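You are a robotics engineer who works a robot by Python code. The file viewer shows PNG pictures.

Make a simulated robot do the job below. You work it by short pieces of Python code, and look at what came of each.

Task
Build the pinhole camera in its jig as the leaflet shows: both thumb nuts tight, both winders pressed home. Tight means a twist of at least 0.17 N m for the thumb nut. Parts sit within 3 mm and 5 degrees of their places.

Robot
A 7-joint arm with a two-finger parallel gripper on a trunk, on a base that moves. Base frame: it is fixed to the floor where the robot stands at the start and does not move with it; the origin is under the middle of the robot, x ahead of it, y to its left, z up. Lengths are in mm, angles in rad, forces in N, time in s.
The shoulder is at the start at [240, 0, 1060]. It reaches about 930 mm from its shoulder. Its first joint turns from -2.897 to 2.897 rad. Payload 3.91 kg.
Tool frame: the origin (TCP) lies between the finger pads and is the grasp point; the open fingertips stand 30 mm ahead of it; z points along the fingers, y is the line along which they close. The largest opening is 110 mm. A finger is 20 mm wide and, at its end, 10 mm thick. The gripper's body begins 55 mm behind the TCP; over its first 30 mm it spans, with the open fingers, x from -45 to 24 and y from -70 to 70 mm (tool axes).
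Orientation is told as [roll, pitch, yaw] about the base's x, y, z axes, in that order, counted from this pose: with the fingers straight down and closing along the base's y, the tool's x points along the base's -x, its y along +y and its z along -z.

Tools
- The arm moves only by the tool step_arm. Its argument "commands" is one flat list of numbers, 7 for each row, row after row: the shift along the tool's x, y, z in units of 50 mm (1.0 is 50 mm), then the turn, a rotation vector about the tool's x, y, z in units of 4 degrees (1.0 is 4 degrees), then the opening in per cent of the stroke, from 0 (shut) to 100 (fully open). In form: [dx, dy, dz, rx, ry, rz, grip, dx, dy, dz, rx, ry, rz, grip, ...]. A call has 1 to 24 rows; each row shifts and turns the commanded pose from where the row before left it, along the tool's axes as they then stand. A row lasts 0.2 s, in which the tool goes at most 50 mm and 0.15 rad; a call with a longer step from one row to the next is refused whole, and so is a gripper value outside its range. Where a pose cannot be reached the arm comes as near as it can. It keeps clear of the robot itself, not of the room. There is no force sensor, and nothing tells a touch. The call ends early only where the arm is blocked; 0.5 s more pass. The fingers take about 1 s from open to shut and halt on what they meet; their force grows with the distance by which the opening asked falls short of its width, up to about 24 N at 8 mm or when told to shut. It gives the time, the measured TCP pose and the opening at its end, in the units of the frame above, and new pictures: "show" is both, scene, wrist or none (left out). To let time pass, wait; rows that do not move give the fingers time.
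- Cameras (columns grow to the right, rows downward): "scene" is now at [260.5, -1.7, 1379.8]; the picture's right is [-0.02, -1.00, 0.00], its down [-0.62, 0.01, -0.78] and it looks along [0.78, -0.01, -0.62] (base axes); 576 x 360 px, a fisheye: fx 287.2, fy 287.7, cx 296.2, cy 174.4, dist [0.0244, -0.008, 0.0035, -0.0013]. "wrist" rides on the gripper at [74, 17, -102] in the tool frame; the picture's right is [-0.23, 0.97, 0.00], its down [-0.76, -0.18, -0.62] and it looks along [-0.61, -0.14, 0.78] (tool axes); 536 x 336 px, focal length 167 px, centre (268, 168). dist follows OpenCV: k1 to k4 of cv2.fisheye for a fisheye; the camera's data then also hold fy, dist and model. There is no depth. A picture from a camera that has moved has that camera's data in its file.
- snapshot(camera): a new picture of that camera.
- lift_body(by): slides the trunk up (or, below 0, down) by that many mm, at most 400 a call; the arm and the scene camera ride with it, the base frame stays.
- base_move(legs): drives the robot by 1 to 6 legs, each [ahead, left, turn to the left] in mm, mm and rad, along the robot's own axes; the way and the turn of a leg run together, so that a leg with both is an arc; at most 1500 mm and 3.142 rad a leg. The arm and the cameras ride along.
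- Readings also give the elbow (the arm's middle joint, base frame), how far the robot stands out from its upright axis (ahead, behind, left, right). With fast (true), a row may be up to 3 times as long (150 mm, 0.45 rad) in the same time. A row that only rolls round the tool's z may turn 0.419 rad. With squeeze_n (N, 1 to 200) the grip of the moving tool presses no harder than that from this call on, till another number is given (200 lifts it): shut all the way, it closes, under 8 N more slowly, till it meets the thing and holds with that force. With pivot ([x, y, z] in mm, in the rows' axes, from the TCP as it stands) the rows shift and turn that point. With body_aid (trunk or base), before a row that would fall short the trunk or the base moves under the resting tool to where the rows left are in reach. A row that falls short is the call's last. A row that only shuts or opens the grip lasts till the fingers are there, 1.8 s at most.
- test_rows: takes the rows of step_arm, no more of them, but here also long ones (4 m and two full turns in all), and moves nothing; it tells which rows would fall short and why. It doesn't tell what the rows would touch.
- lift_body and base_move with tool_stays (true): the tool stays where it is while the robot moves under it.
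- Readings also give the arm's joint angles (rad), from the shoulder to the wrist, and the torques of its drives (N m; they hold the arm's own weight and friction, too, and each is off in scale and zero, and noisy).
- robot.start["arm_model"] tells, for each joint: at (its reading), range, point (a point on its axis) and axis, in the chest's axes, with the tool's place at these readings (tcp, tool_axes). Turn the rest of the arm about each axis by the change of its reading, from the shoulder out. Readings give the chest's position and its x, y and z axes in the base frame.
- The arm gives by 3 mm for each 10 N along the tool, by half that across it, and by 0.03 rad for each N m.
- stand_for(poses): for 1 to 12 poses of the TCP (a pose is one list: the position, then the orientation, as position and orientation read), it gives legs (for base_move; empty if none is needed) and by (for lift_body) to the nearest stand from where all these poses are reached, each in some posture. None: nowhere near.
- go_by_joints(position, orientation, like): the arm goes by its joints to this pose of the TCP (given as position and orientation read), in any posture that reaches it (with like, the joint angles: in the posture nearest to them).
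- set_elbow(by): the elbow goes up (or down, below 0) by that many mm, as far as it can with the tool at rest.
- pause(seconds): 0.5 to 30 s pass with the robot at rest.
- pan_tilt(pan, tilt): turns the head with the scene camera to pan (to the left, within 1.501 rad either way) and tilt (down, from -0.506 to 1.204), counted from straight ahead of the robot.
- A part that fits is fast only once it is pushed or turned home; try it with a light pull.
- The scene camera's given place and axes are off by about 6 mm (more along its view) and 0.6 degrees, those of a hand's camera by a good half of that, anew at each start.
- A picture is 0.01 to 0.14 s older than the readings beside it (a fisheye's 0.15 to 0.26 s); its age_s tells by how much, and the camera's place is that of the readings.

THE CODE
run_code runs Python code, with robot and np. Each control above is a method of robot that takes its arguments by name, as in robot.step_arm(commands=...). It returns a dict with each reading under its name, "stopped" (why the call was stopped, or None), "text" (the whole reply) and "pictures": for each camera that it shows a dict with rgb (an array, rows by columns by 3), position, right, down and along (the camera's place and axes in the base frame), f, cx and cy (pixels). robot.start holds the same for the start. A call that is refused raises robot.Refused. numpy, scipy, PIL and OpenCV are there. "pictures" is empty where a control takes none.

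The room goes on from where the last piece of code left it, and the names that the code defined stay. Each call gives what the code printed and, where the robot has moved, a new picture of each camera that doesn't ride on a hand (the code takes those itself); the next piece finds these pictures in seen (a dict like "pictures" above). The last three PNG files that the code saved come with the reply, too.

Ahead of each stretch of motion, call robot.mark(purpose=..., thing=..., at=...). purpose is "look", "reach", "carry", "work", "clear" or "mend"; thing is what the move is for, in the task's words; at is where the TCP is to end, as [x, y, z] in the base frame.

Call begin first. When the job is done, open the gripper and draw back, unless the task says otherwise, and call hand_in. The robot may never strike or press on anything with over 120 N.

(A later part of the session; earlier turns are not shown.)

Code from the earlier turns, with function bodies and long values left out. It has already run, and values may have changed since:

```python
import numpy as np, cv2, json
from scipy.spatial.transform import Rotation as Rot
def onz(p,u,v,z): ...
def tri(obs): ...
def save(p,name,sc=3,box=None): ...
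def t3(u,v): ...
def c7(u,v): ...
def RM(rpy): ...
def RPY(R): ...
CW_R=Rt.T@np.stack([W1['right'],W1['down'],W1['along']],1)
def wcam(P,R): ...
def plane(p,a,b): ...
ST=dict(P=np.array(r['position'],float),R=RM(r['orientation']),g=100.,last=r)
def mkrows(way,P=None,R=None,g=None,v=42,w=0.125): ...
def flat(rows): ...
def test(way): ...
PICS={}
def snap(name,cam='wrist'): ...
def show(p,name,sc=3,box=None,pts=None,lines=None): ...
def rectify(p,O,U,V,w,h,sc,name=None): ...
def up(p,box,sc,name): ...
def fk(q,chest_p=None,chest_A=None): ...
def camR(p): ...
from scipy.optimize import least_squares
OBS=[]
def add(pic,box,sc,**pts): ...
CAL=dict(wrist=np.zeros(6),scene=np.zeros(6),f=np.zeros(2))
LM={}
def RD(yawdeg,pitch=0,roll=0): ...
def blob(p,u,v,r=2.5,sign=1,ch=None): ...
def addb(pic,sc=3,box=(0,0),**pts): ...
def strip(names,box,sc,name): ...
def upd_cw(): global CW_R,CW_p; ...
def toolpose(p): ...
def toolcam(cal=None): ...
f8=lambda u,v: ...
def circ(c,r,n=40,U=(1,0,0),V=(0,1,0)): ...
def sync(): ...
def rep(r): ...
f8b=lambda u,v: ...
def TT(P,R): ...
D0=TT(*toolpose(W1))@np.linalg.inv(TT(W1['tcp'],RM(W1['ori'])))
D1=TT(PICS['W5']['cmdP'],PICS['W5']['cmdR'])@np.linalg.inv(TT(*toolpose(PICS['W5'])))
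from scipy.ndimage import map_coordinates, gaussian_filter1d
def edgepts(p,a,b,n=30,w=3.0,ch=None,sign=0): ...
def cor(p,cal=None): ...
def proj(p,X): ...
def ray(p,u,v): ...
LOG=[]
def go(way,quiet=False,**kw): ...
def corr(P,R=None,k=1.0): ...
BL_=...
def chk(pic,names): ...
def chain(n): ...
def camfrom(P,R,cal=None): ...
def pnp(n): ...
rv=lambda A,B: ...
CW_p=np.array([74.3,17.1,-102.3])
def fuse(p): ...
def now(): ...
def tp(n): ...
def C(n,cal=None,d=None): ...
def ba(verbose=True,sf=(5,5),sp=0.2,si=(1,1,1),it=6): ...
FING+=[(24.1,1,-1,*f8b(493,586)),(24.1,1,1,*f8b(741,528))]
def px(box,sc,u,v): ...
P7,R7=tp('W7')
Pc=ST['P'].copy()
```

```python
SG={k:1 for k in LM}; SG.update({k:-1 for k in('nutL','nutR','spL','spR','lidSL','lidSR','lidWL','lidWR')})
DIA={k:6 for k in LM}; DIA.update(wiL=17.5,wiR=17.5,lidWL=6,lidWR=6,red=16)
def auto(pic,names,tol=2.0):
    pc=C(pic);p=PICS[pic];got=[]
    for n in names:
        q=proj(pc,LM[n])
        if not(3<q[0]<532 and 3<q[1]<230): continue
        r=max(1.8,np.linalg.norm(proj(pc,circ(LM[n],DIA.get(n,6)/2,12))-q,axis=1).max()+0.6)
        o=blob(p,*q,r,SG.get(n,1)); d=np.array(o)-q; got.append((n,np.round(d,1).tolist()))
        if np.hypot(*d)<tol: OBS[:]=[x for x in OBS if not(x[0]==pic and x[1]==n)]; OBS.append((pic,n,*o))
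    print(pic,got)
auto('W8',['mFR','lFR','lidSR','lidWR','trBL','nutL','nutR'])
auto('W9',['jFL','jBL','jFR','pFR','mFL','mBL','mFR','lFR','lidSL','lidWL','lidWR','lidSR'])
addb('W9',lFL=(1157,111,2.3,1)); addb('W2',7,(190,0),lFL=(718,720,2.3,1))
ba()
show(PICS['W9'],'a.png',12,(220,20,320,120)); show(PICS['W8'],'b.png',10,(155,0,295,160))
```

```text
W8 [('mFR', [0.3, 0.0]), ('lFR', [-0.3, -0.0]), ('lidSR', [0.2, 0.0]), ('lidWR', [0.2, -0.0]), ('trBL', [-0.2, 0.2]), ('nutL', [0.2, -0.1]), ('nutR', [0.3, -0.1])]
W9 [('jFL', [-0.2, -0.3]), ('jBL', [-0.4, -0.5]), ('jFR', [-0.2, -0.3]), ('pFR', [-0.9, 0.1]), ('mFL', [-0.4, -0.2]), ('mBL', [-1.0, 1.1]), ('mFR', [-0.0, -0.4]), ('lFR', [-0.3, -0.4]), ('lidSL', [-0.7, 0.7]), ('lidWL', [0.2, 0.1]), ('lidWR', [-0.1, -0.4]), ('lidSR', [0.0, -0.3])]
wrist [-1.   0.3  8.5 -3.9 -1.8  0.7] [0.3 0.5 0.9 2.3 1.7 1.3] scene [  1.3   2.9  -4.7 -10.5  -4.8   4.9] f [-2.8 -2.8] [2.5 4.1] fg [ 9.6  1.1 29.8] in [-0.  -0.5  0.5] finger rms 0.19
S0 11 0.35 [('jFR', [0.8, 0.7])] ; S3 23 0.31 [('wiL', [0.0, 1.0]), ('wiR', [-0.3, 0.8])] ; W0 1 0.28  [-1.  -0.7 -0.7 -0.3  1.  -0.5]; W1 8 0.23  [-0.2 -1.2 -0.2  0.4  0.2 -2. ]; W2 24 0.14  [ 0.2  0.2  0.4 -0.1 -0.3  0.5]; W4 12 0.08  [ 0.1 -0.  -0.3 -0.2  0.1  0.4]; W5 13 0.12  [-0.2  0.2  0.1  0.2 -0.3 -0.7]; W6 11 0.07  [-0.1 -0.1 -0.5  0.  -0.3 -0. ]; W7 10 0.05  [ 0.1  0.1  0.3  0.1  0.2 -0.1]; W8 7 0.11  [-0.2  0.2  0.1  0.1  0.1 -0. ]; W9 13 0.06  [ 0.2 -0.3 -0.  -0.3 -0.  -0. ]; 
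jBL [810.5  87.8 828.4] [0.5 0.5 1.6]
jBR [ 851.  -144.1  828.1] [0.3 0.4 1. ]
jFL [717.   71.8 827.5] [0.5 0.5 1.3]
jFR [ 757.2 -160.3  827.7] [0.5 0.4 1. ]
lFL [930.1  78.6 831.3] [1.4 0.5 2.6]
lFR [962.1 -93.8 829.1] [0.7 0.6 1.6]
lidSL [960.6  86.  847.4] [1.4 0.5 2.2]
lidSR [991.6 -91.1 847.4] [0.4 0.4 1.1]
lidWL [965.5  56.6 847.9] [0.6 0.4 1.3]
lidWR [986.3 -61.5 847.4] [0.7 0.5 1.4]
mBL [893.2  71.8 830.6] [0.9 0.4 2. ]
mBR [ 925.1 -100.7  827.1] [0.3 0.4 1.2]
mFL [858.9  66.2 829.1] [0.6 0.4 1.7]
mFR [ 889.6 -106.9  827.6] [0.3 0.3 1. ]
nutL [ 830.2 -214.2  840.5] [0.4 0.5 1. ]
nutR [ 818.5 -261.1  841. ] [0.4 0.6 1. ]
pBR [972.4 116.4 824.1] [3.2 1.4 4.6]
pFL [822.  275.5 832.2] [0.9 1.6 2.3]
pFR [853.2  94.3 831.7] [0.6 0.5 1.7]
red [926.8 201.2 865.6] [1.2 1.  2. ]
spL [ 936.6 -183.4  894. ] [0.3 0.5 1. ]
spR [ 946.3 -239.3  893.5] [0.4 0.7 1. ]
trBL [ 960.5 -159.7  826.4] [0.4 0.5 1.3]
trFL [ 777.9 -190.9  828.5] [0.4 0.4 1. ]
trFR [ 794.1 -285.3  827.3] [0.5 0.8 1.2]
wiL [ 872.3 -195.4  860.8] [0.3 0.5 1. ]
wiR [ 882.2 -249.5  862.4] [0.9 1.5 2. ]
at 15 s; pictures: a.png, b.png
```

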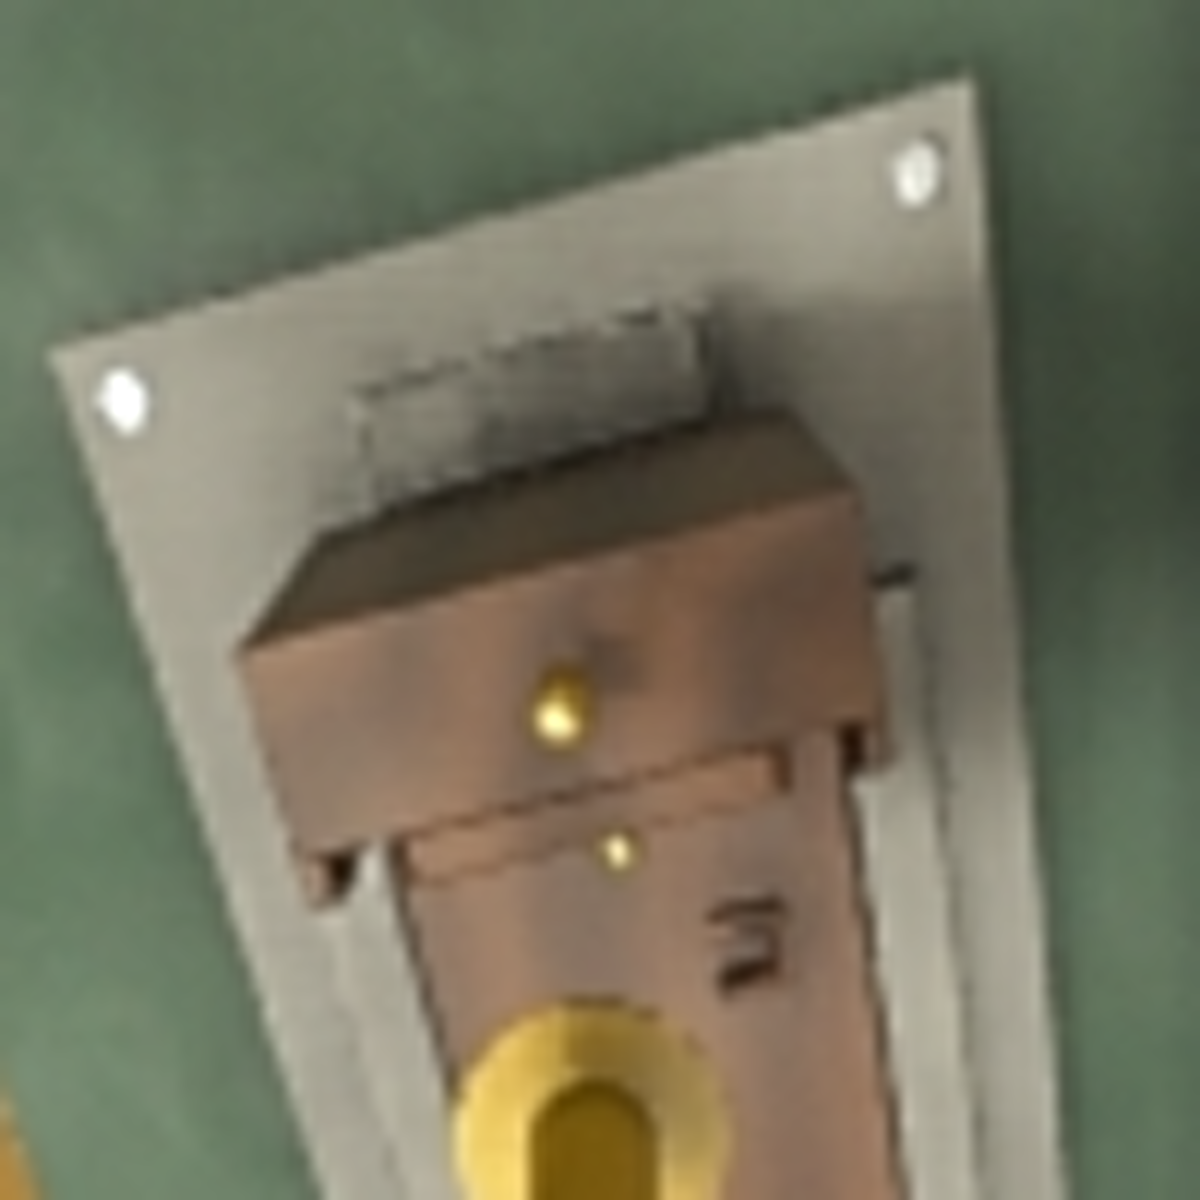

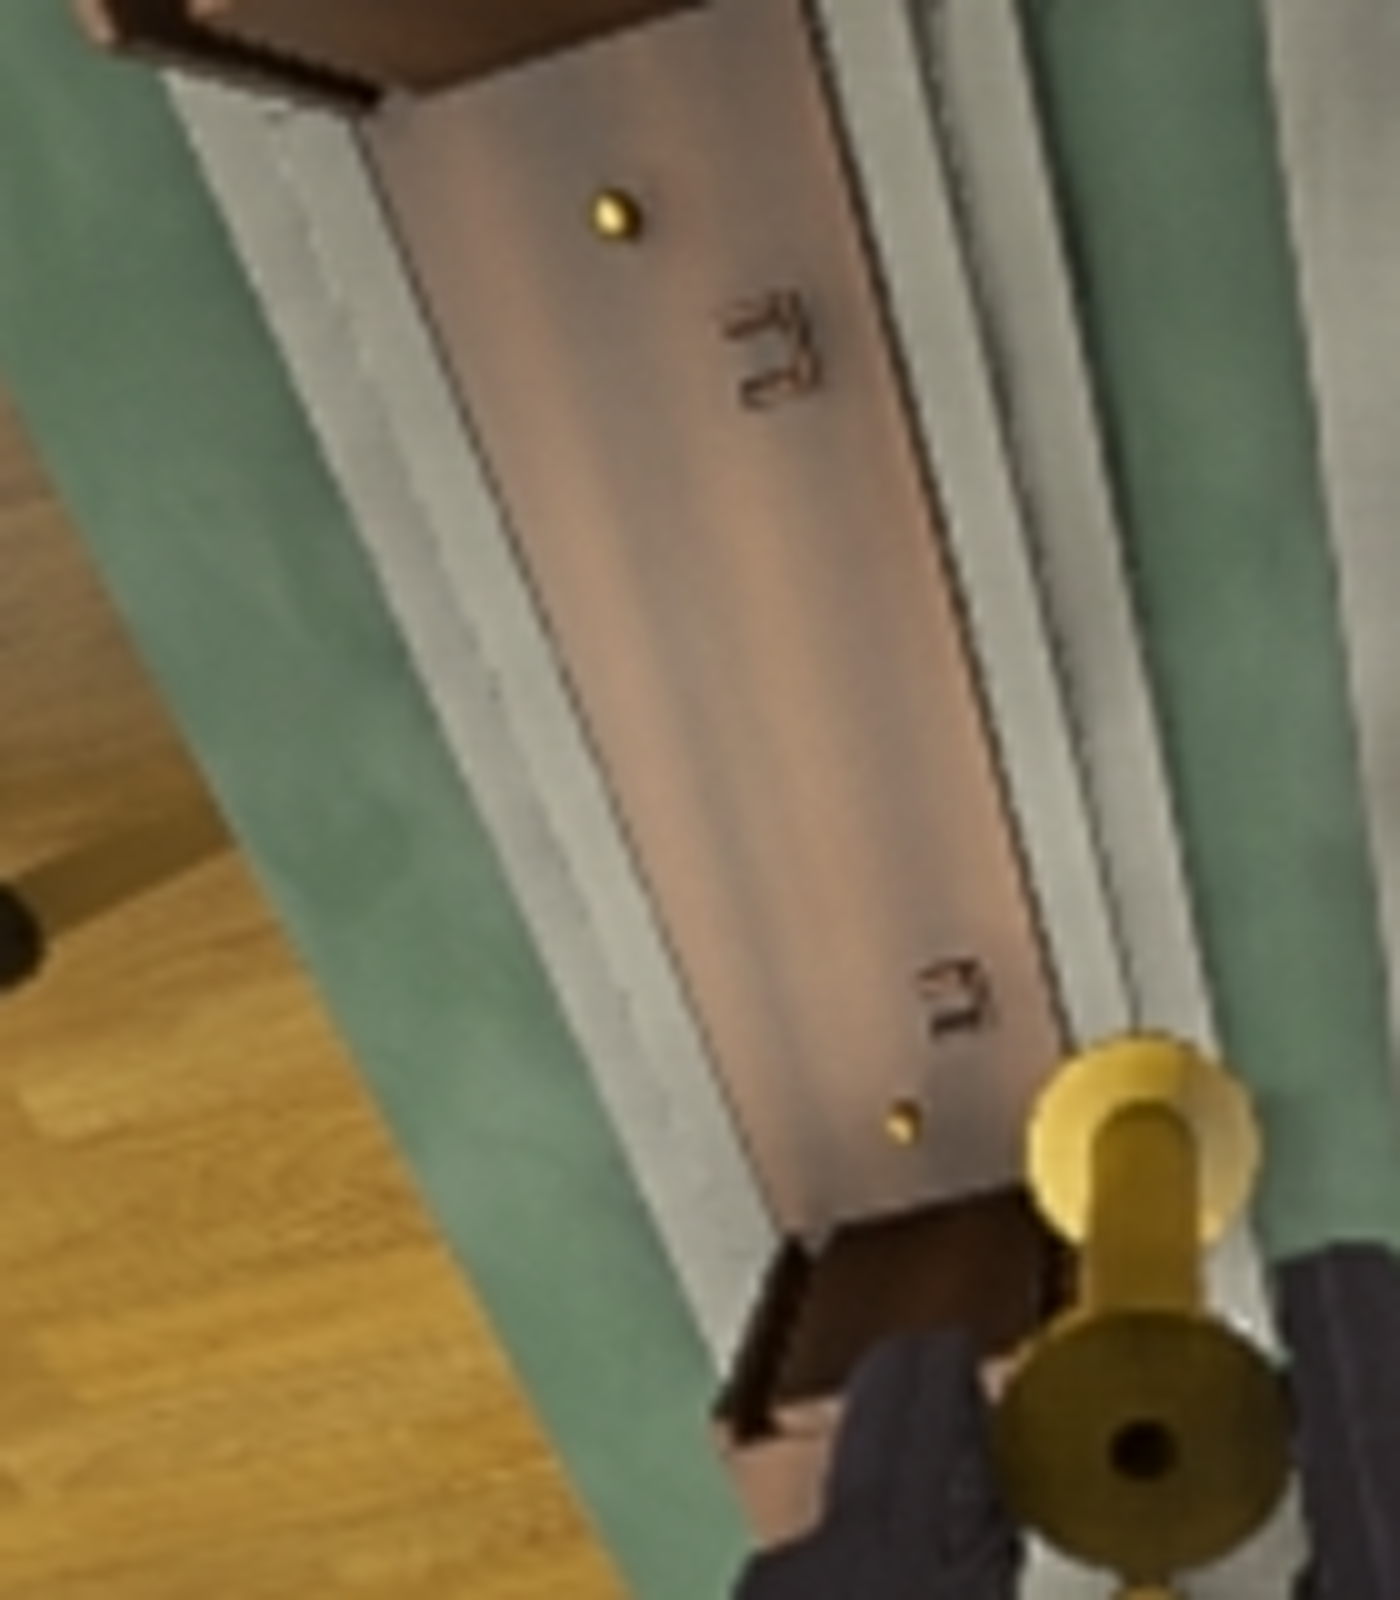

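```python
def edge_search(p,a,b,w=1.6,step=2.0):
    im=np.asarray(p['rgb']).astype(float)
    a=np.array(a);b=np.array(b);L=np.linalg.norm(b-a);t=(b-a)/L;nn=np.array([-t[1],t[0]]);n=max(2,int(L/step));s=np.arange(-w-1,w+1.01,.1)
    c=a+(b-a)*np.linspace(0,1,n)[:,None]; c=c[(c[:,0]>2)&(c[:,0]<im.shape[1]-3)&(c[:,1]>2)&(c[:,1]<im.shape[0]-3)]
    if not len(c): return np.zeros((0,2))
    G=c[:,None,None,:]+s[None,:,None,None]*nn+np.array([-1,-.5,0,.5,1])[None,None,:,None]*t
    pr=np.stack([map_coordinates(im[...,k],[G[...,1],G[...,0]],order=1,mode='nearest').mean(2) for k in range(3)],-1)
    d=np.linalg.norm(gaussian_filter1d(pr,3.5,axis=1,order=1),axis=2)*10; out=[]
    for ci,di in zip(c,d):
        i=np.where(np.abs(s)<=w,di,0).argmax()
        if di[i]<5 or abs(s[i])>w-.05: continue
        ww=np.clip(di-0.6*di[i],0,None)*(np.abs(s-s[i])<1.0); out.append(ci+nn*(ww@s)/ww.sum())
    return np.array(out).reshape(-1,2)
def efit(model,par,free,items,prior=None,ws=(2.5,1.6,1.2),pts=(),verbose=True):
    """items: (camera dict, segment name, t0, t1); model(par)-> dict name:(A,B) or point"""
    par=dict(par);p0=dict(par);prior=prior or {}
    for w in ws:
        M=model(par);data=[]
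        for c,sn,t0,t1 in items:
            A,B=M[sn];e=edge_search(c,proj(c,A+(B-A)*t0),proj(c,A+(B-A)*t1),w);data.append(e)
        def res(x,info=False):
            q=dict(par);q.update(zip(free,x));M=model(q);out=[]
            for (c,sn,t0,t1),e in zip(items,data):
                A,B=M[sn];a,b=proj(c,[A+(B-A)*t0,A+(B-A)*t1]);t=(b-a)/np.linalg.norm(b-a);r=(e-a)@np.array([-t[1],t[0]])
                out.append(r if info else r/0.25/np.sqrt(max(1,len(e)/3)))
            o2=[(proj(c,M[n])-np.array(uv))/(1 if info else sg) for c,n,uv,sg in pts]
            if info: return out,o2
            return np.concatenate(out+o2+[[(q[k]-p0[k])/prior.get(k,20) for k in free]])
        s=least_squares(res,[par[k] for k in free],loss='soft_l1',f_scale=1.0);par.update(zip(free,s.x))
    sd=np.sqrt(np.diag(np.linalg.inv(s.jac.T@s.jac)))
    if verbose:
        print({k:(round(float(par[k]),2),round(float(d),2)) for k,d in zip(free,sd)})
        o,o2=res(s.x,True);print([(it[1],len(r),round(float(np.median(r)),2)) for it,r in zip(items,o) if len(r) and abs(np.median(r))>0.3],[(q[1],np.round(r,1).tolist()) for q,r in zip(pts,o2) if np.abs(r).max()>.5])
    return par
def frame(x,y,yaw):
    c,s=np.cos(np.radians(yaw)),np.sin(np.radians(yaw)); return lambda a,b,z:np.array([x+c*a-s*b,y+s*a+c*b,z])
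def body(q):
    B=frame(q['x'],q['y'],q['yaw']);M={};D=q['D'];zt=q['zt'];zb=q['zb']
    for n,s in(('L',1),('R',-1)):
        M[n+'outer']=(B(-D,s*q['Lo'],zt),B(D,s*q['Lo'],zt)); M[n+'inner']=(B(-D,s*q['Li'],zt),B(D,s*q['Li'],zt))
        M[n+'rib']=(B(-q['g1'],s*q['Lr'],zt),B(q['g1'],s*q['Lr'],zt)); M[n+'ribfloor']=(B(-q['g1'],s*q['Lr'],q['zf']),B(q['g1'],s*q['Lr'],q['zf']))
        M[n+'pin']=B(q['pa'],s*q['pb'],q['pz']);M[n+'stud']=B(q['sa'],s*q['sb'],q['sz'])
        for m,k in(('F',-1),('B',1)):
            M[n+m+'top']=(B(k*D,s*q['Li'],zt),B(k*D,s*q['Lo'],zt)); M[n+m+'vo']=(B(k*D,s*q['Lo'],zb),B(k*D,s*q['Lo'],zt)); M[n+m+'vi']=(B(k*D,s*q['Lr'],zb),B(k*D,s*q['Lr'],zt))
            M[n+m+'g1']=(B(k*q['g1'],s*q['Lr'],q['zf']),B(k*q['g1'],s*q['Lr'],zt)); M[n+m+'g2']=(B(k*q['g2'],s*q['Lr'],q['zf']),B(k*q['g2'],s*q['Lr'],zt))
    for m,k in(('F',-1),('B',1)): M['floor'+m]=(B(k*D,q['Lr'],q['zf']),B(k*D,-q['Lr'],q['zf']))
    return M
BP=dict(x=784.1,y=-36.1,yaw=9.8,D=30,zt=905.5,zb=828,zf=838,Lo=99.5,Li=80,Lr=75,g1=22,g2=27,pa=0,pb=60,pz=845,sa=0,sb=90,sz=920)
def draw(c,M,name,sc,box,keys=None):
    L=[proj(c,np.array(v)) for k,v in M.items() if isinstance(v,tuple) and (keys is None or any(s in k for s in keys))]; P=[proj(c,v) for k,v in M.items() if not isinstance(v,tuple)]
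    show(c,name,sc,box,pts=P,lines=L)
items=[(C('W9'),'Louter',.1,.9),(C('W9'),'LFtop',.1,.9),(C('W9'),'LBtop',.1,.9),(C('W9'),'Linner',.2,.8),(C('W9'),'LFvo',.2,.9),(C('W9'),'LBvo',.2,.9),
(C('W5'),'Router',.1,.9),(C('W5'),'RFtop',.1,.9),(C('W5'),'RBtop',.1,.9),(C('W5'),'Rinner',.2,.8),(C('W5'),'Rrib',.15,.85),(C('W5'),'RBvo',.15,.9),(C('W5'),'RBvi',.25,.85),
(C('W6'),'Router',.55,.95),(C('W6'),'RBtop',.1,.9),(C('W6'),'RBvo',.15,.9),(C('W6'),'RBvi',.25,.85),(C('W6'),'Rinner',.65,.8),
(C('W4'),'Router',.1,.9),(C('W4'),'RBvo',.2,.9),(C('W4'),'RFtop',.3,.9),(C('W4'),'RBtop',.1,.9),
(C('W2'),'Router',.1,.9),(C('W2'),'RFtop',.1,.9),(C('W2'),'RBtop',.1,.9),(C('W2'),'Louter',.6,.95),(C('W2'),'LBtop',.1,.9),(C('W2'),'Rribfloor',.1,.9),(C('W2'),'RBvi',.25,.85),
(C('W8'),'floorF',.05,.95),(C('W8'),'Lribfloor',.1,.7),(C('W8'),'Rribfloor',.1,.8),(C('W8'),'RFvi',.2,.9),(C('W5'),'floorF',.6,.85),(C('W9'),'floorF',.1,.25)]
pts=[(C('W9'),'Lpin',px((220,20),12,617,852),.4),(C('W8'),'Lpin',px((155,0),10,611,215),.4),(C('W2'),'Lpin',px((190,0),7,519,14),.4),(C('W8'),'Rpin',px((155,0),10,901,1126),.4),(C('W5'),'Rpin',px((80,0),10,615,390),.4),(C('W2'),'Rpin',px((40,0),8,1157,190),.4),(C('W6'),'Rpin',t3(203,54),.6),
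(C('W9'),'Lstud',px((220,20),12,558,718),.4),(C('W2'),'Rstud',px((40,0),8,828,322),.4),(C('W5'),'Rstud',px((80,0),10,345,825),.4),(C('W4'),'Rstud',t3(413,103),.4)]
BP=efit(body,BP,['x','y','yaw','D','zt','zf','Lo','Li','Lr','pa','pb','pz','sa','sb','sz'],items,pts=pts); BITEMS=items;BPTS=pts
draw(C('W9'),body(BP),'a.png',10,(220,40,320,120)); draw(C('W5'),body(BP),'b.png',10,(80,0,220,110)); draw(C('W2'),body(BP),'c.png',8,(115,0,315,75))
```

```text
{'x': (784.38, 0.06), 'y': (-36.0, 0.05), 'yaw': (9.88, 0.04), 'D': (29.38, 0.05), 'zt': (906.24, 0.1), 'zf': (839.12, 0.26), 'Lo': (99.71, 0.05), 'Li': (81.14, 0.08), 'Lr': (76.11, 0.07), 'pa': (-0.22, 0.24), 'pb': (59.88, 0.19), 'pz': (845.23, 0.48), 'sa': (-0.45, 0.29), 'sb': (89.68, 0.23), 'sz': (919.35, 0.64)}
[('LBtop', 7, 0.39), ('Linner', 15, 1.1), ('Rrib', 15, 0.6), ('floorF', 53, 0.59), ('floorF', 21, -0.3), ('floorF', 7, 0.87)] [('Lpin', [-0.2, 0.5]), ('Rstud', [-0.4, 0.5])]
at 15 s; pictures: a.png, b.png, c.png
```

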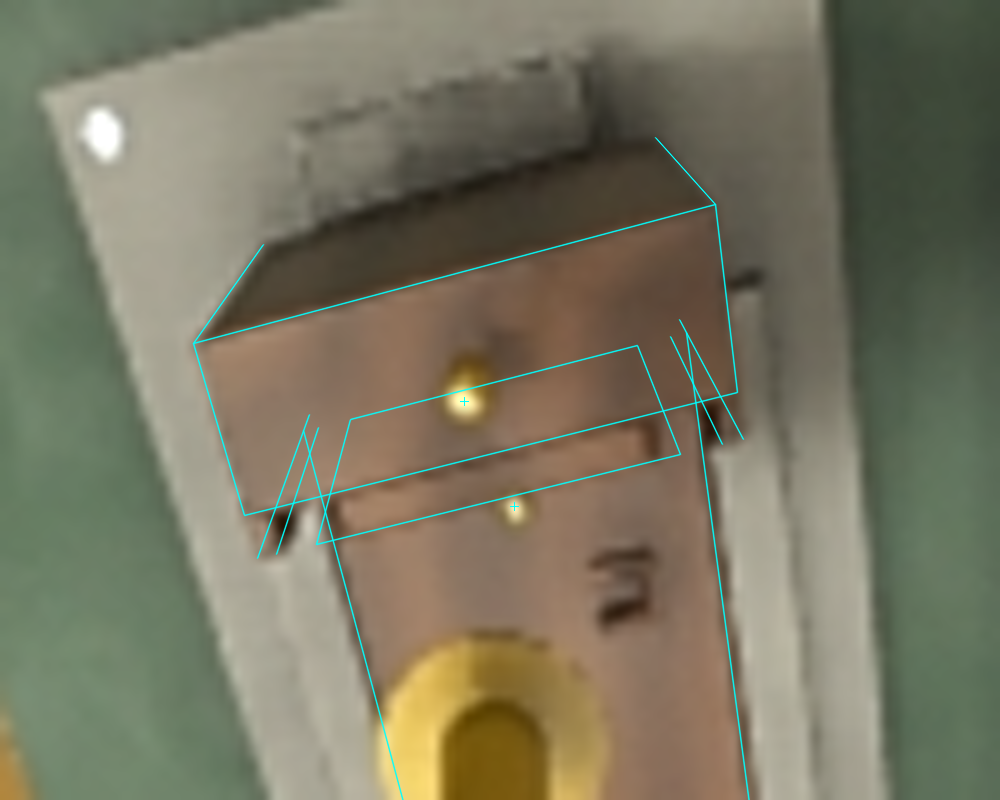

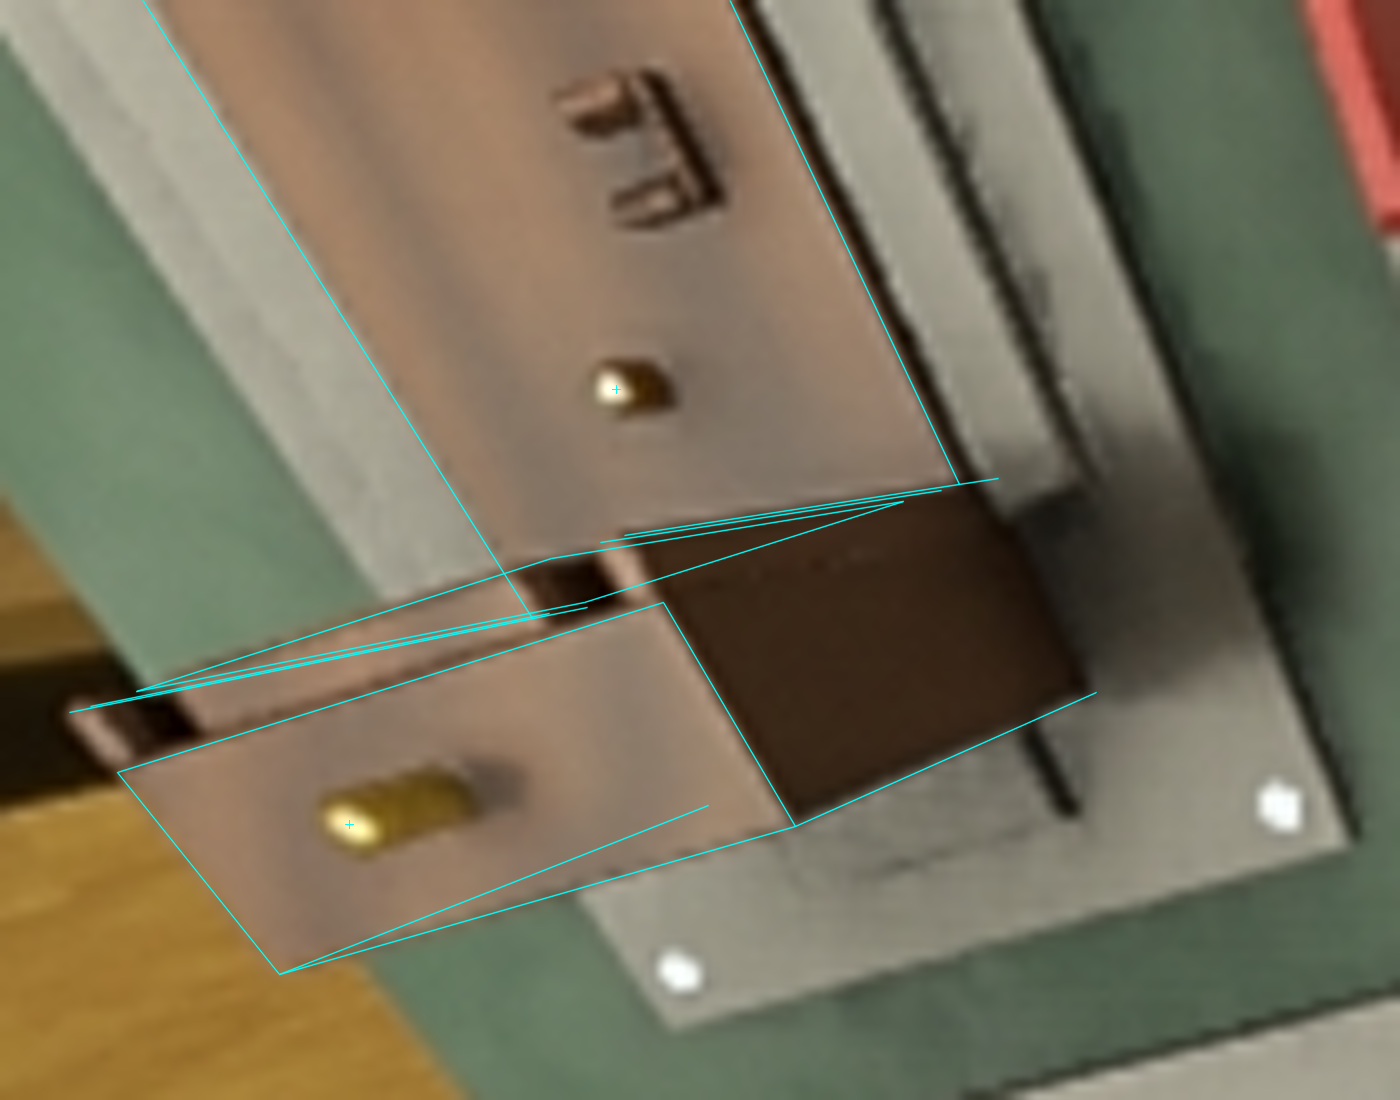

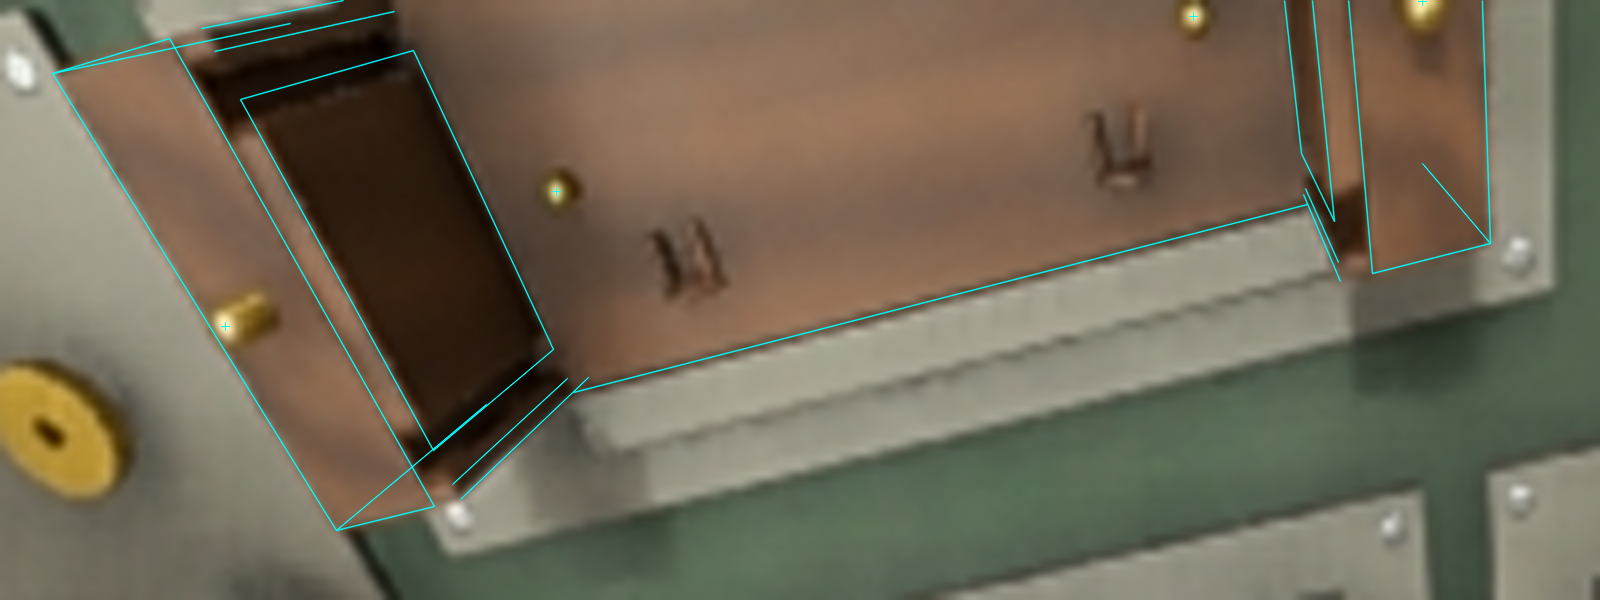

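```python
BF=frame(BP['x'],BP['y'],BP['yaw']); E1=BF(1,0,0)-BF(0,0,0); E2=BF(0,1,0)-BF(0,0,0); EZ=np.array([0,0,1.])
def inB(P): d=np.array(P)-BF(0,0,0); return np.array([d@E1,d@E2,d[2]])
def spool(q):
    M={};top=np.array([q['x'],q['y'],q['z']]);ax=np.array([q['tx'],q['ty'],63.]);ax=ax/np.linalg.norm(ax)
    U=np.cross([0,1,0],ax);U/=np.linalg.norm(U);V=np.cross(ax,U)
    for n,c in(('t',top),('b',top+ax*q['L'])):
        P=circ(c,q['r'],24,U,V)
        for i in range(24): M[n+str(i)]=(P[i],P[i+1])
    M['hole']=top;M['foot']=top+ax*(q['L']+2);return M
def TC(n): c=toolcam();c['rgb']=PICS[n]['rgb'];return c
SP=dict(x=1.2,y=0,z=19.1,tx=0,ty=0,L=64,r=12.5)
def fitspool(n,SP):
    c=TC(n);h=blob(c,*proj(c,[SP['x'],SP['y'],SP['z']]),4,-1)
    return efit(spool,SP,['x','y','z','tx','ty'],[(c,'b%d'%i,0,1) for i in(17,18,19,20,21,22,23,0,1,2,3,4,5,6)]+[(c,'t%d'%i,0,1) for i in(20,21,22,23,0,1,2,3,10,11,12,13)],prior=dict(z=.5,x=2,y=1,tx=3,ty=3),pts=[(c,'hole',h,.2)],ws=(1.5,1.2))
for n in('W7','W9'): q=fitspool(n,SP);print(spool(q)['foot'])
draw(TC('W9'),spool(q),'a.png',12,(240,95,300,165))
def aim(tgt,off,R):
    """TCP that puts the tool-frame point off onto tgt"""
    return np.array(tgt,float)-R@np.array(off,float)
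RS=RD(BP['yaw']-90)
FOOT=np.array([1.2,0,85])
P9,R9=tp('W9'); tgt=aim(BF(0,56.5,853),FOOT,RS); print(tgt)
go([dict(P=ST['P']+tgt-P9+[0,0,25],R=RS@R9.T@ST['R']),dict(P=ST['P']+tgt-P9,v=15)]); snap('W10')
auto('W10',['jFL','jBL','pFR','mFL','mBL','mFR','lFR','lFL','lidSL','lidWL','lidWR','lidSR']); ba([])
P,R=tp('W10'); print('foot in B',inB(P+R@FOOT),rv(R,RS))
draw(C('W10'),body(BP),'b.png',6,(180,0,400,180))
```

```text
{'x': (1.0, 0.25), 'y': (0.06, 0.14), 'z': (19.58, 0.42), 'tx': (-0.81, 0.16), 'ty': (0.12, 0.15)}
[('t0', 2, 0.3), ('t1', 2, 0.47)] [('hole', [-0.4, -0.7])]
[ 0.2  0.2 85.6]
{'x': (1.31, 0.21), 'y': (0.08, 0.12), 'z': (18.98, 0.35), 'tx': (-0.47, 0.17), 'ty': (0.23, 0.14)}
[('b1', 2, -0.49), ('b4', 2, -0.35), ('b5', 2, 0.49), ('t0', 2, 0.35), ('t1', 2, 0.34), ('t3', 2, -0.37)] []
[ 0.8  0.3 85. ]
[774.9  18.5 938. ]
t 16.0 pos [777.8  18.4 939. ] err [ 0.8 -2.  -0.1] rot err [ 3.3 -1.8  5.5] gap 24.4 
   q [1.194, 1.82, -1.386, 2.391, -1.269, 1.51, -0.531] tau [-0.55, 11.47, 6.81, -2.37, -0.13, -0.06, 0.08]
W10 [('jFL', [-0.1, -0.1]), ('jBL', [-0.3, -0.1]), ('pFR', [-1.8, 0.5]), ('mFL', [-1.1, 0.4]), ('mBL', [-0.4, -0.1]), ('mFR', [-0.6, 0.2]), ('lFR', [-0.2, -0.6]), ('lFL', [-1.9, -0.5]), ('lidSL', [-1.2, 0.3]), ('lidWL', [-1.0, 0.0]), ('lidWR', [-0.3, -0.0]), ('lidSR', [-1.3, 1.1])]
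wrist [-1.   0.3  8.5 -3.6 -1.8 -0.1] [0.3 0.5 0.9 2.1 1.6 1.2] scene [  0.8   3.   -5.  -10.5  -4.4   3.6] f [-2.8 -2.7] [2.3 4.1] fg [ 9.6  1.1 29.7] in [-0.1 -0.5  0.5] finger rms 0.18
S0 11 0.36 [('jFR', [0.8, 0.7])] ; S3 23 0.32 [('wiL', [0.0, 1.0]), ('wiR', [-0.3, 0.9]), ('pFR', [0.2, 0.8])] ; W10 12 0.29 [('lidSR', [0.7, -0.9])] [0.5 0.  0.2 0.3 0.1 0.1]; W8 7 0.14  [-0.3  0.1  0.1  0.1  0.1 -0.1]; W9 13 0.16  [ 0.1 -0.2 -0.  -0.5 -0.   0. ]; 
foot in B [  3.5  56.1 854.2] [ 2.4 -1.6  4.3]
at 16 s; pictures: scene, a.png, b.png
```

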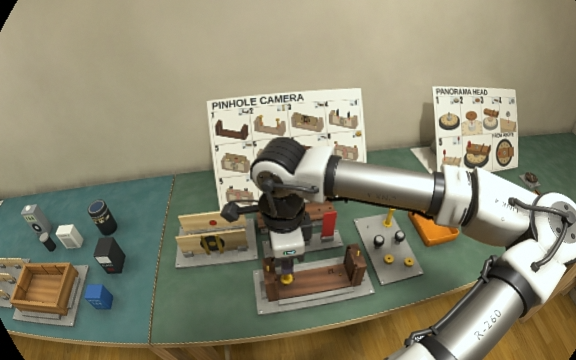

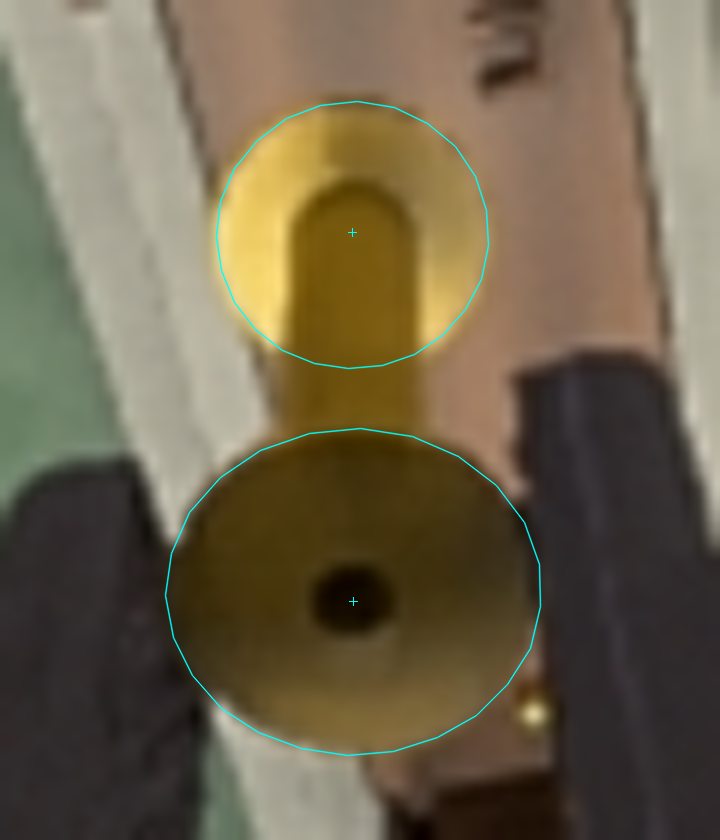

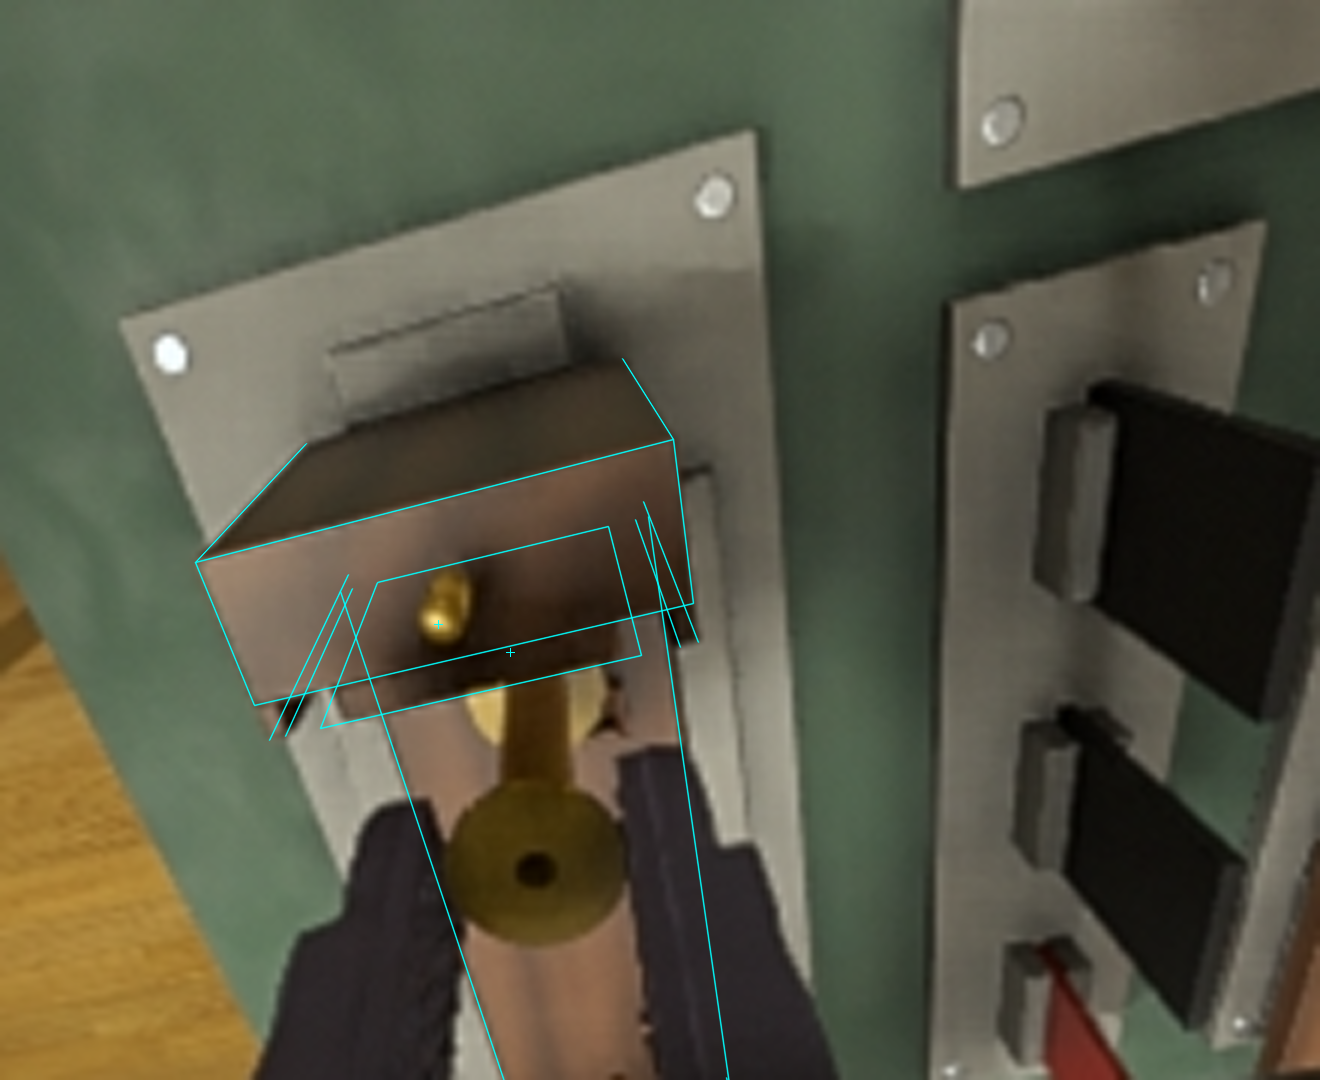

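```python
def drop(pic,*names): OBS[:]=[o for o in OBS if not(o[0]==pic and o[1] in names)]
drop('W10','lFL','lidSR','lFR'); add('W10',(180,0),6,pFR=(1003,121),mFL=(991,340),mBL=(1214,283)); ba([])
FOOT=np.array([1.0,0.15,85])
def shift(n,P,R=None):
    """waypoint that takes the true pose of picture n to P,R"""
    Pa,Ra=tp(n);p=PICS[n]; d=dict(P=p['cmdP']+np.array(P,float)-Pa)
    if R is not None: d['R']=R@Ra.T@p['cmdR']
    return d
go([dict(shift('W10',aim(BF(0,60,850),FOOT,RS),RS),n=2)]); snap('W11')
auto('W11',['jFL','jBL','lidSL','lidWL','lidWR']); ba([])
P,R=tp('W11'); print('foot in B',inB(P+R@FOOT),rv(R,RS))
draw(C('W11'),body(BP),'b.png',8,(190,0,340,170),keys=['outer','top','vo','inner'])
```

```text
wrist [-1.1  0.3  8.7 -4.6 -1.3  0.7] [0.3 0.5 0.9 2.2 1.7 1.3] scene [  1.1   2.1  -4.6 -11.6  -4.6   4.8] f [-3.4 -3.1] [2.4 4.1] fg [ 9.6  1.  29.8] in [-0.  -0.4 -0.2] finger rms 0.19
S0 11 0.35 [('jFR', [0.8, 0.7])] ; S3 23 0.30 [('wiL', [0.0, 1.0]), ('wiR', [-0.3, 0.8])] ; W8 7 0.11  [-0.3  0.2  0.1  0.1  0.2 -0.1]; W9 13 0.20  [ 0.2 -0.2 -0.1 -0.3  0.3 -0.4]; 
t 16.7 pos [773.9  22.4 935.4] err [ 0.7 -1.8  0.2] rot err [ 5.  -2.7  1.5] gap 24.4 
   q [1.187, 1.82, -1.395, 2.405, -1.274, 1.501, -0.504] tau [-0.62, 11.09, 6.66, -2.39, -0.13, -0.07, 0.05]
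W11 [('jFL', [-0.4, -0.2]), ('jBL', [-0.4, 0.0]), ('lidSL', [-0.6, 0.4]), ('lidWL', [-0.8, 0.3]), ('lidWR', [-0.6, -0.0])]
wrist [-1.1  0.3  8.7 -4.8 -1.1  0.5] [0.3 0.5 0.9 2.1 1.6 1.2] scene [  1.    2.   -4.8 -11.8  -4.5   4.7] f [-3.7 -3.1] [2.3 4.1] fg [ 9.6  1.1 29.8] in [-0.  -0.3 -0.3] finger rms 0.18
S0 11 0.35 [('jFR', [0.8, 0.7])] ; S3 23 0.30 [('wiL', [0.0, 1.0]), ('wiR', [-0.3, 0.8])] ; W8 7 0.11  [-0.3  0.1  0.1  0.1  0.2 -0.1]; W9 13 0.21  [ 0.1 -0.2 -0.1 -0.3  0.4 -0.6]; 
foot in B [  0.2  60.4 850.5] [ 1.5 -0.8 -4.1]
at 17 s; pictures: scene, b.png
```

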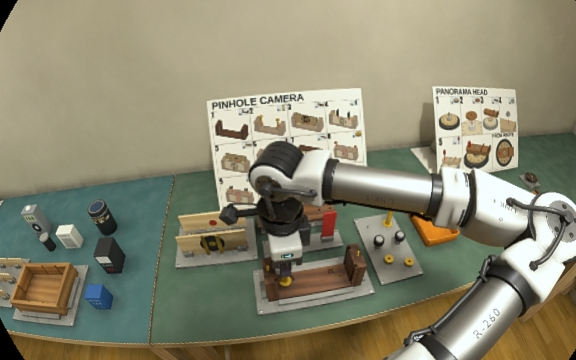

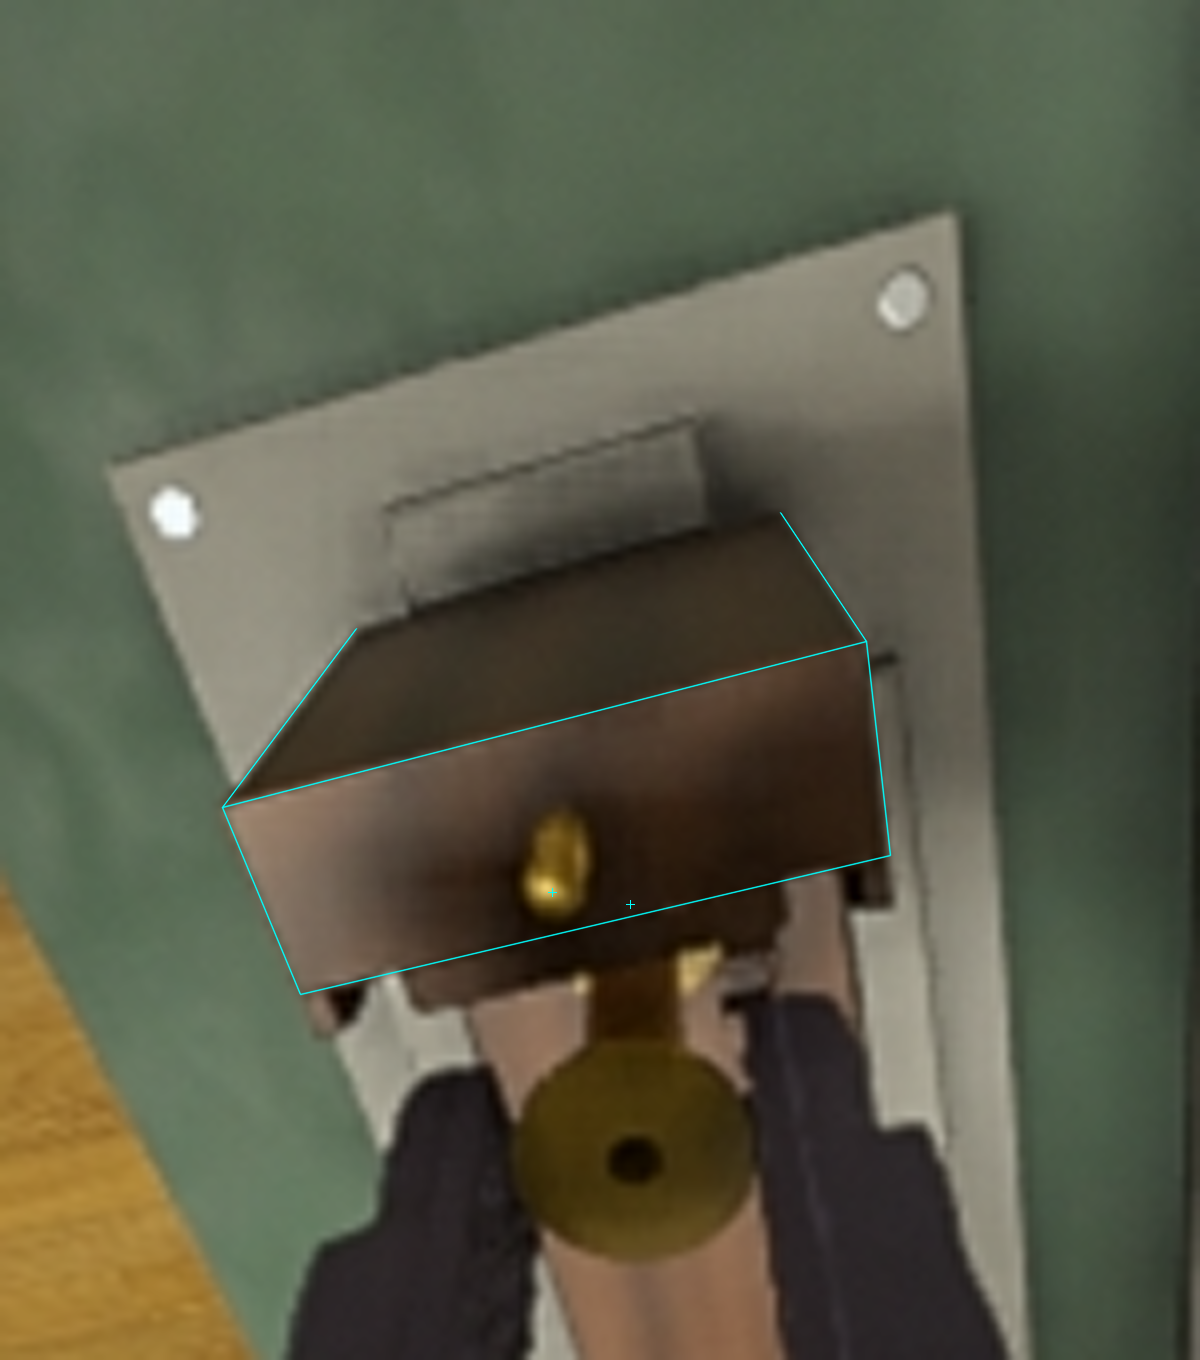

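```python
CH=(np.array([359.4,1.2,1060.3]),[[1,.0053,0],[-.0053,1,0],[0,0,1]])
def jac(q):
    P0,R0_=fk(q,*CH);J=np.zeros((6,7))
    for i in range(7):
        d=np.array(q,float);d[i]+=1e-5;P,R=fk(d,*CH);J[:3,i]=(P-P0)/1e-5/1000;J[3:,i]=Rot.from_matrix(R@R0_.T).as_rotvec()/1e-5
    return J
def force(a=-2,b=-1):
    """change of the force that the tool puts on things, from the drives' torques"""
    dt=np.array(LOG[b]['tau'])-np.array(LOG[a]['tau']);J=jac(LOG[b]['q']);W=np.diag(1/np.array([.3,.3,.25,.2,.08,.08,.05]))
    A=np.vstack([W@J.T,np.diag([0,0,0,3,3,3])]);F=np.linalg.lstsq(A,np.r_[W@dt,np.zeros(6)],rcond=None)[0]
    return np.array([F[:3]@E1,F[:3]@E2,F[2]]),np.round(F[3:],2).tolist()
def moved(a=-2,b=-1):
    A,B=LOG[a],LOG[b];d=fk(B['q'],*CH)[0]-fk(A['q'],*CH)[0];c=B['cP']-A['cP'];f=lambda d:np.array([d@E1,d@E2,d[2]])
    print('   asked',f(c),'went',f(d),f(B['P']-A['P']),'force',*force(a,b))
robot.mark(purpose='carry',thing='spool',at=[774,22,924])
i0=len(LOG)-1
go([dict(P=ST['P']-0.2*E1-0.3*E2-[0,0,9.5],v=4)]); moved(i0)
snap('W12'); print(blob(PICS['W12'],269,144.3,4,-1),blob(PICS['W11'],269,144.3,4,-1))
```

```text
t 17.6 pos [773.1  22.8 924.9] err [-0.  -1.1 -0.8] rot err [ 5.9 -4.3  1.6] gap 24.4 
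   q [1.185, 1.81, -1.424, 2.416, -1.304, 1.485, -0.496] tau [-0.25, 11.34, 6.59, -1.96, -0.09, -0.08, 0.06]
   asked [-0.2 -0.3 -9.5] went [ -0.7   0.5 -10.5] [ -0.8   0.6 -10.6] force [-1.5 -0.4 -0.2] [0.13, -0.24, -0.01]
(np.float64(268.8707052852975), np.float64(144.56627042008452)) (np.float64(268.85403996524764), np.float64(144.5251954821894))
at 18 s; pictures: scene
```

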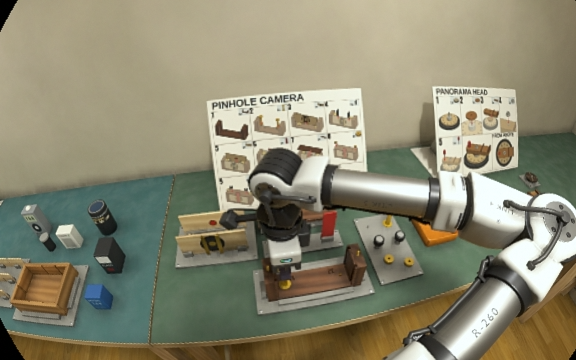

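```python
go([dict(P=ST['P']-[0,0,4],v=2)]); moved()
snap('W13'); print(blob(PICS['W13'],269,144.3,4,-1))
```

```text
t 18.4 pos [774.4  22.5 922.3] err [ 1.3 -1.4  0.6] rot err [-3.7 -1.8  0.9] gap 24.4 
   q [1.176, 1.812, -1.435, 2.412, -1.311, 1.487, -0.492] tau [-0.53, 11.09, 5.21, -1.72, 0.0, -0.14, 0.03]
   asked [ 0.  0. -4.] went [ 1.2 -0.2 -2.6] [ 1.3 -0.6 -2.6] force [ 0.9  0.5 -4.3] [-0.07, 0.21, 0.03]
(np.float64(268.8397913501776), np.float64(144.56220689323706))
at 18 s; pictures: scene
```

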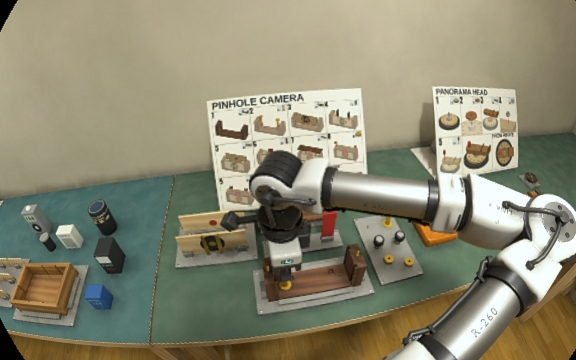

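```python
robot.mark(purpose='clear',thing='spool',at=[774,22,985])
go([dict(P=ST['P']+[0,0,1],g=35,n=1),dict(g=35,n=1)],quiet=True)
go([dict(P=ST['P']+[0,0,45],v=25)]); snap('W14')
robot.mark(purpose='reach',thing='spool',at=[946,-239,913])
go([dict(P=[800,-20,990]),dict(P=[935,-215,975]),dict(P=[946.3,-240,938],v=25)]); snap('W15'); snap('S15','scene')
auto('W15',['jBR','jFR','trFL','trBL','nutL','nutR','wiL','spR','wiR','trFR']); ba(['spR','wiR'])
show(PICS['W14'],'a.png',6,(180,20,380,200)); show(PICS['W15'],'b.png',3); show(PICS['S15'],'c.png',8,(245,230,385,320))
```

```text
t 20.2 pos [774.   23.5 967.7] err [ 0.8 -0.3  0. ] rot err [-3.7 -4.   1.3] gap 38.4 
   q [1.189, 1.857, -1.307, 2.377, -1.19, 1.546, -0.513] tau [-1.02, 11.11, 6.2, -3.27, -0.08, 0.02, 0.02]
t 22.7 pos [ 942.1 -242.   935.7] err [-4.2 -2.  -2.3] rot err [ 0.3 -1.1  0.8] gap 38.4 
   q [1.292, 1.698, -1.487, 1.625, -1.442, 1.649, -1.389] tau [0.05, 18.05, 8.76, -1.03, -0.21, -0.09, 0.09]
W15 [('jFR', [0.3, 0.4]), ('trFL', [0.3, 0.7]), ('trBL', [-0.0, 0.3]), ('nutL', [0.0, 0.2]), ('nutR', [0.1, 0.2]), ('wiL', [-0.2, -0.1]), ('spR', [-0.6, 0.5]), ('wiR', [0.2, 0.4]), ('trFR', [-0.3, 0.5])]
wrist [-1.1  0.3  8.7 -4.7 -1.3  0.5] [0.3 0.5 0.9 2.  1.5 1.2] scene [  1.    2.   -4.8 -11.8  -4.4   4.8] f [-3.6 -3.3] [2.3 4.1] fg [ 9.6  1.  29.8] in [-0.  -0.3 -0.6] finger rms 0.19
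S0 11 0.35 [('jFR', [0.8, 0.7])] ; S3 23 0.30 [('wiL', [-0.1, 0.8]), ('wiR', [-0.2, 0.9])] ; W8 7 0.12  [-0.3  0.1  0.1  0.1  0.2 -0.1]; W9 13 0.21  [ 0.1 -0.2 -0.1 -0.3  0.4 -0.6]; 
spR [ 946.2 -239.6  893.3] [0.3 0.6 1. ]
wiR [ 882.3 -249.9  862. ] [0.4 0.5 1. ]
at 23 s; pictures: scene, a.png, b.png, c.png
```

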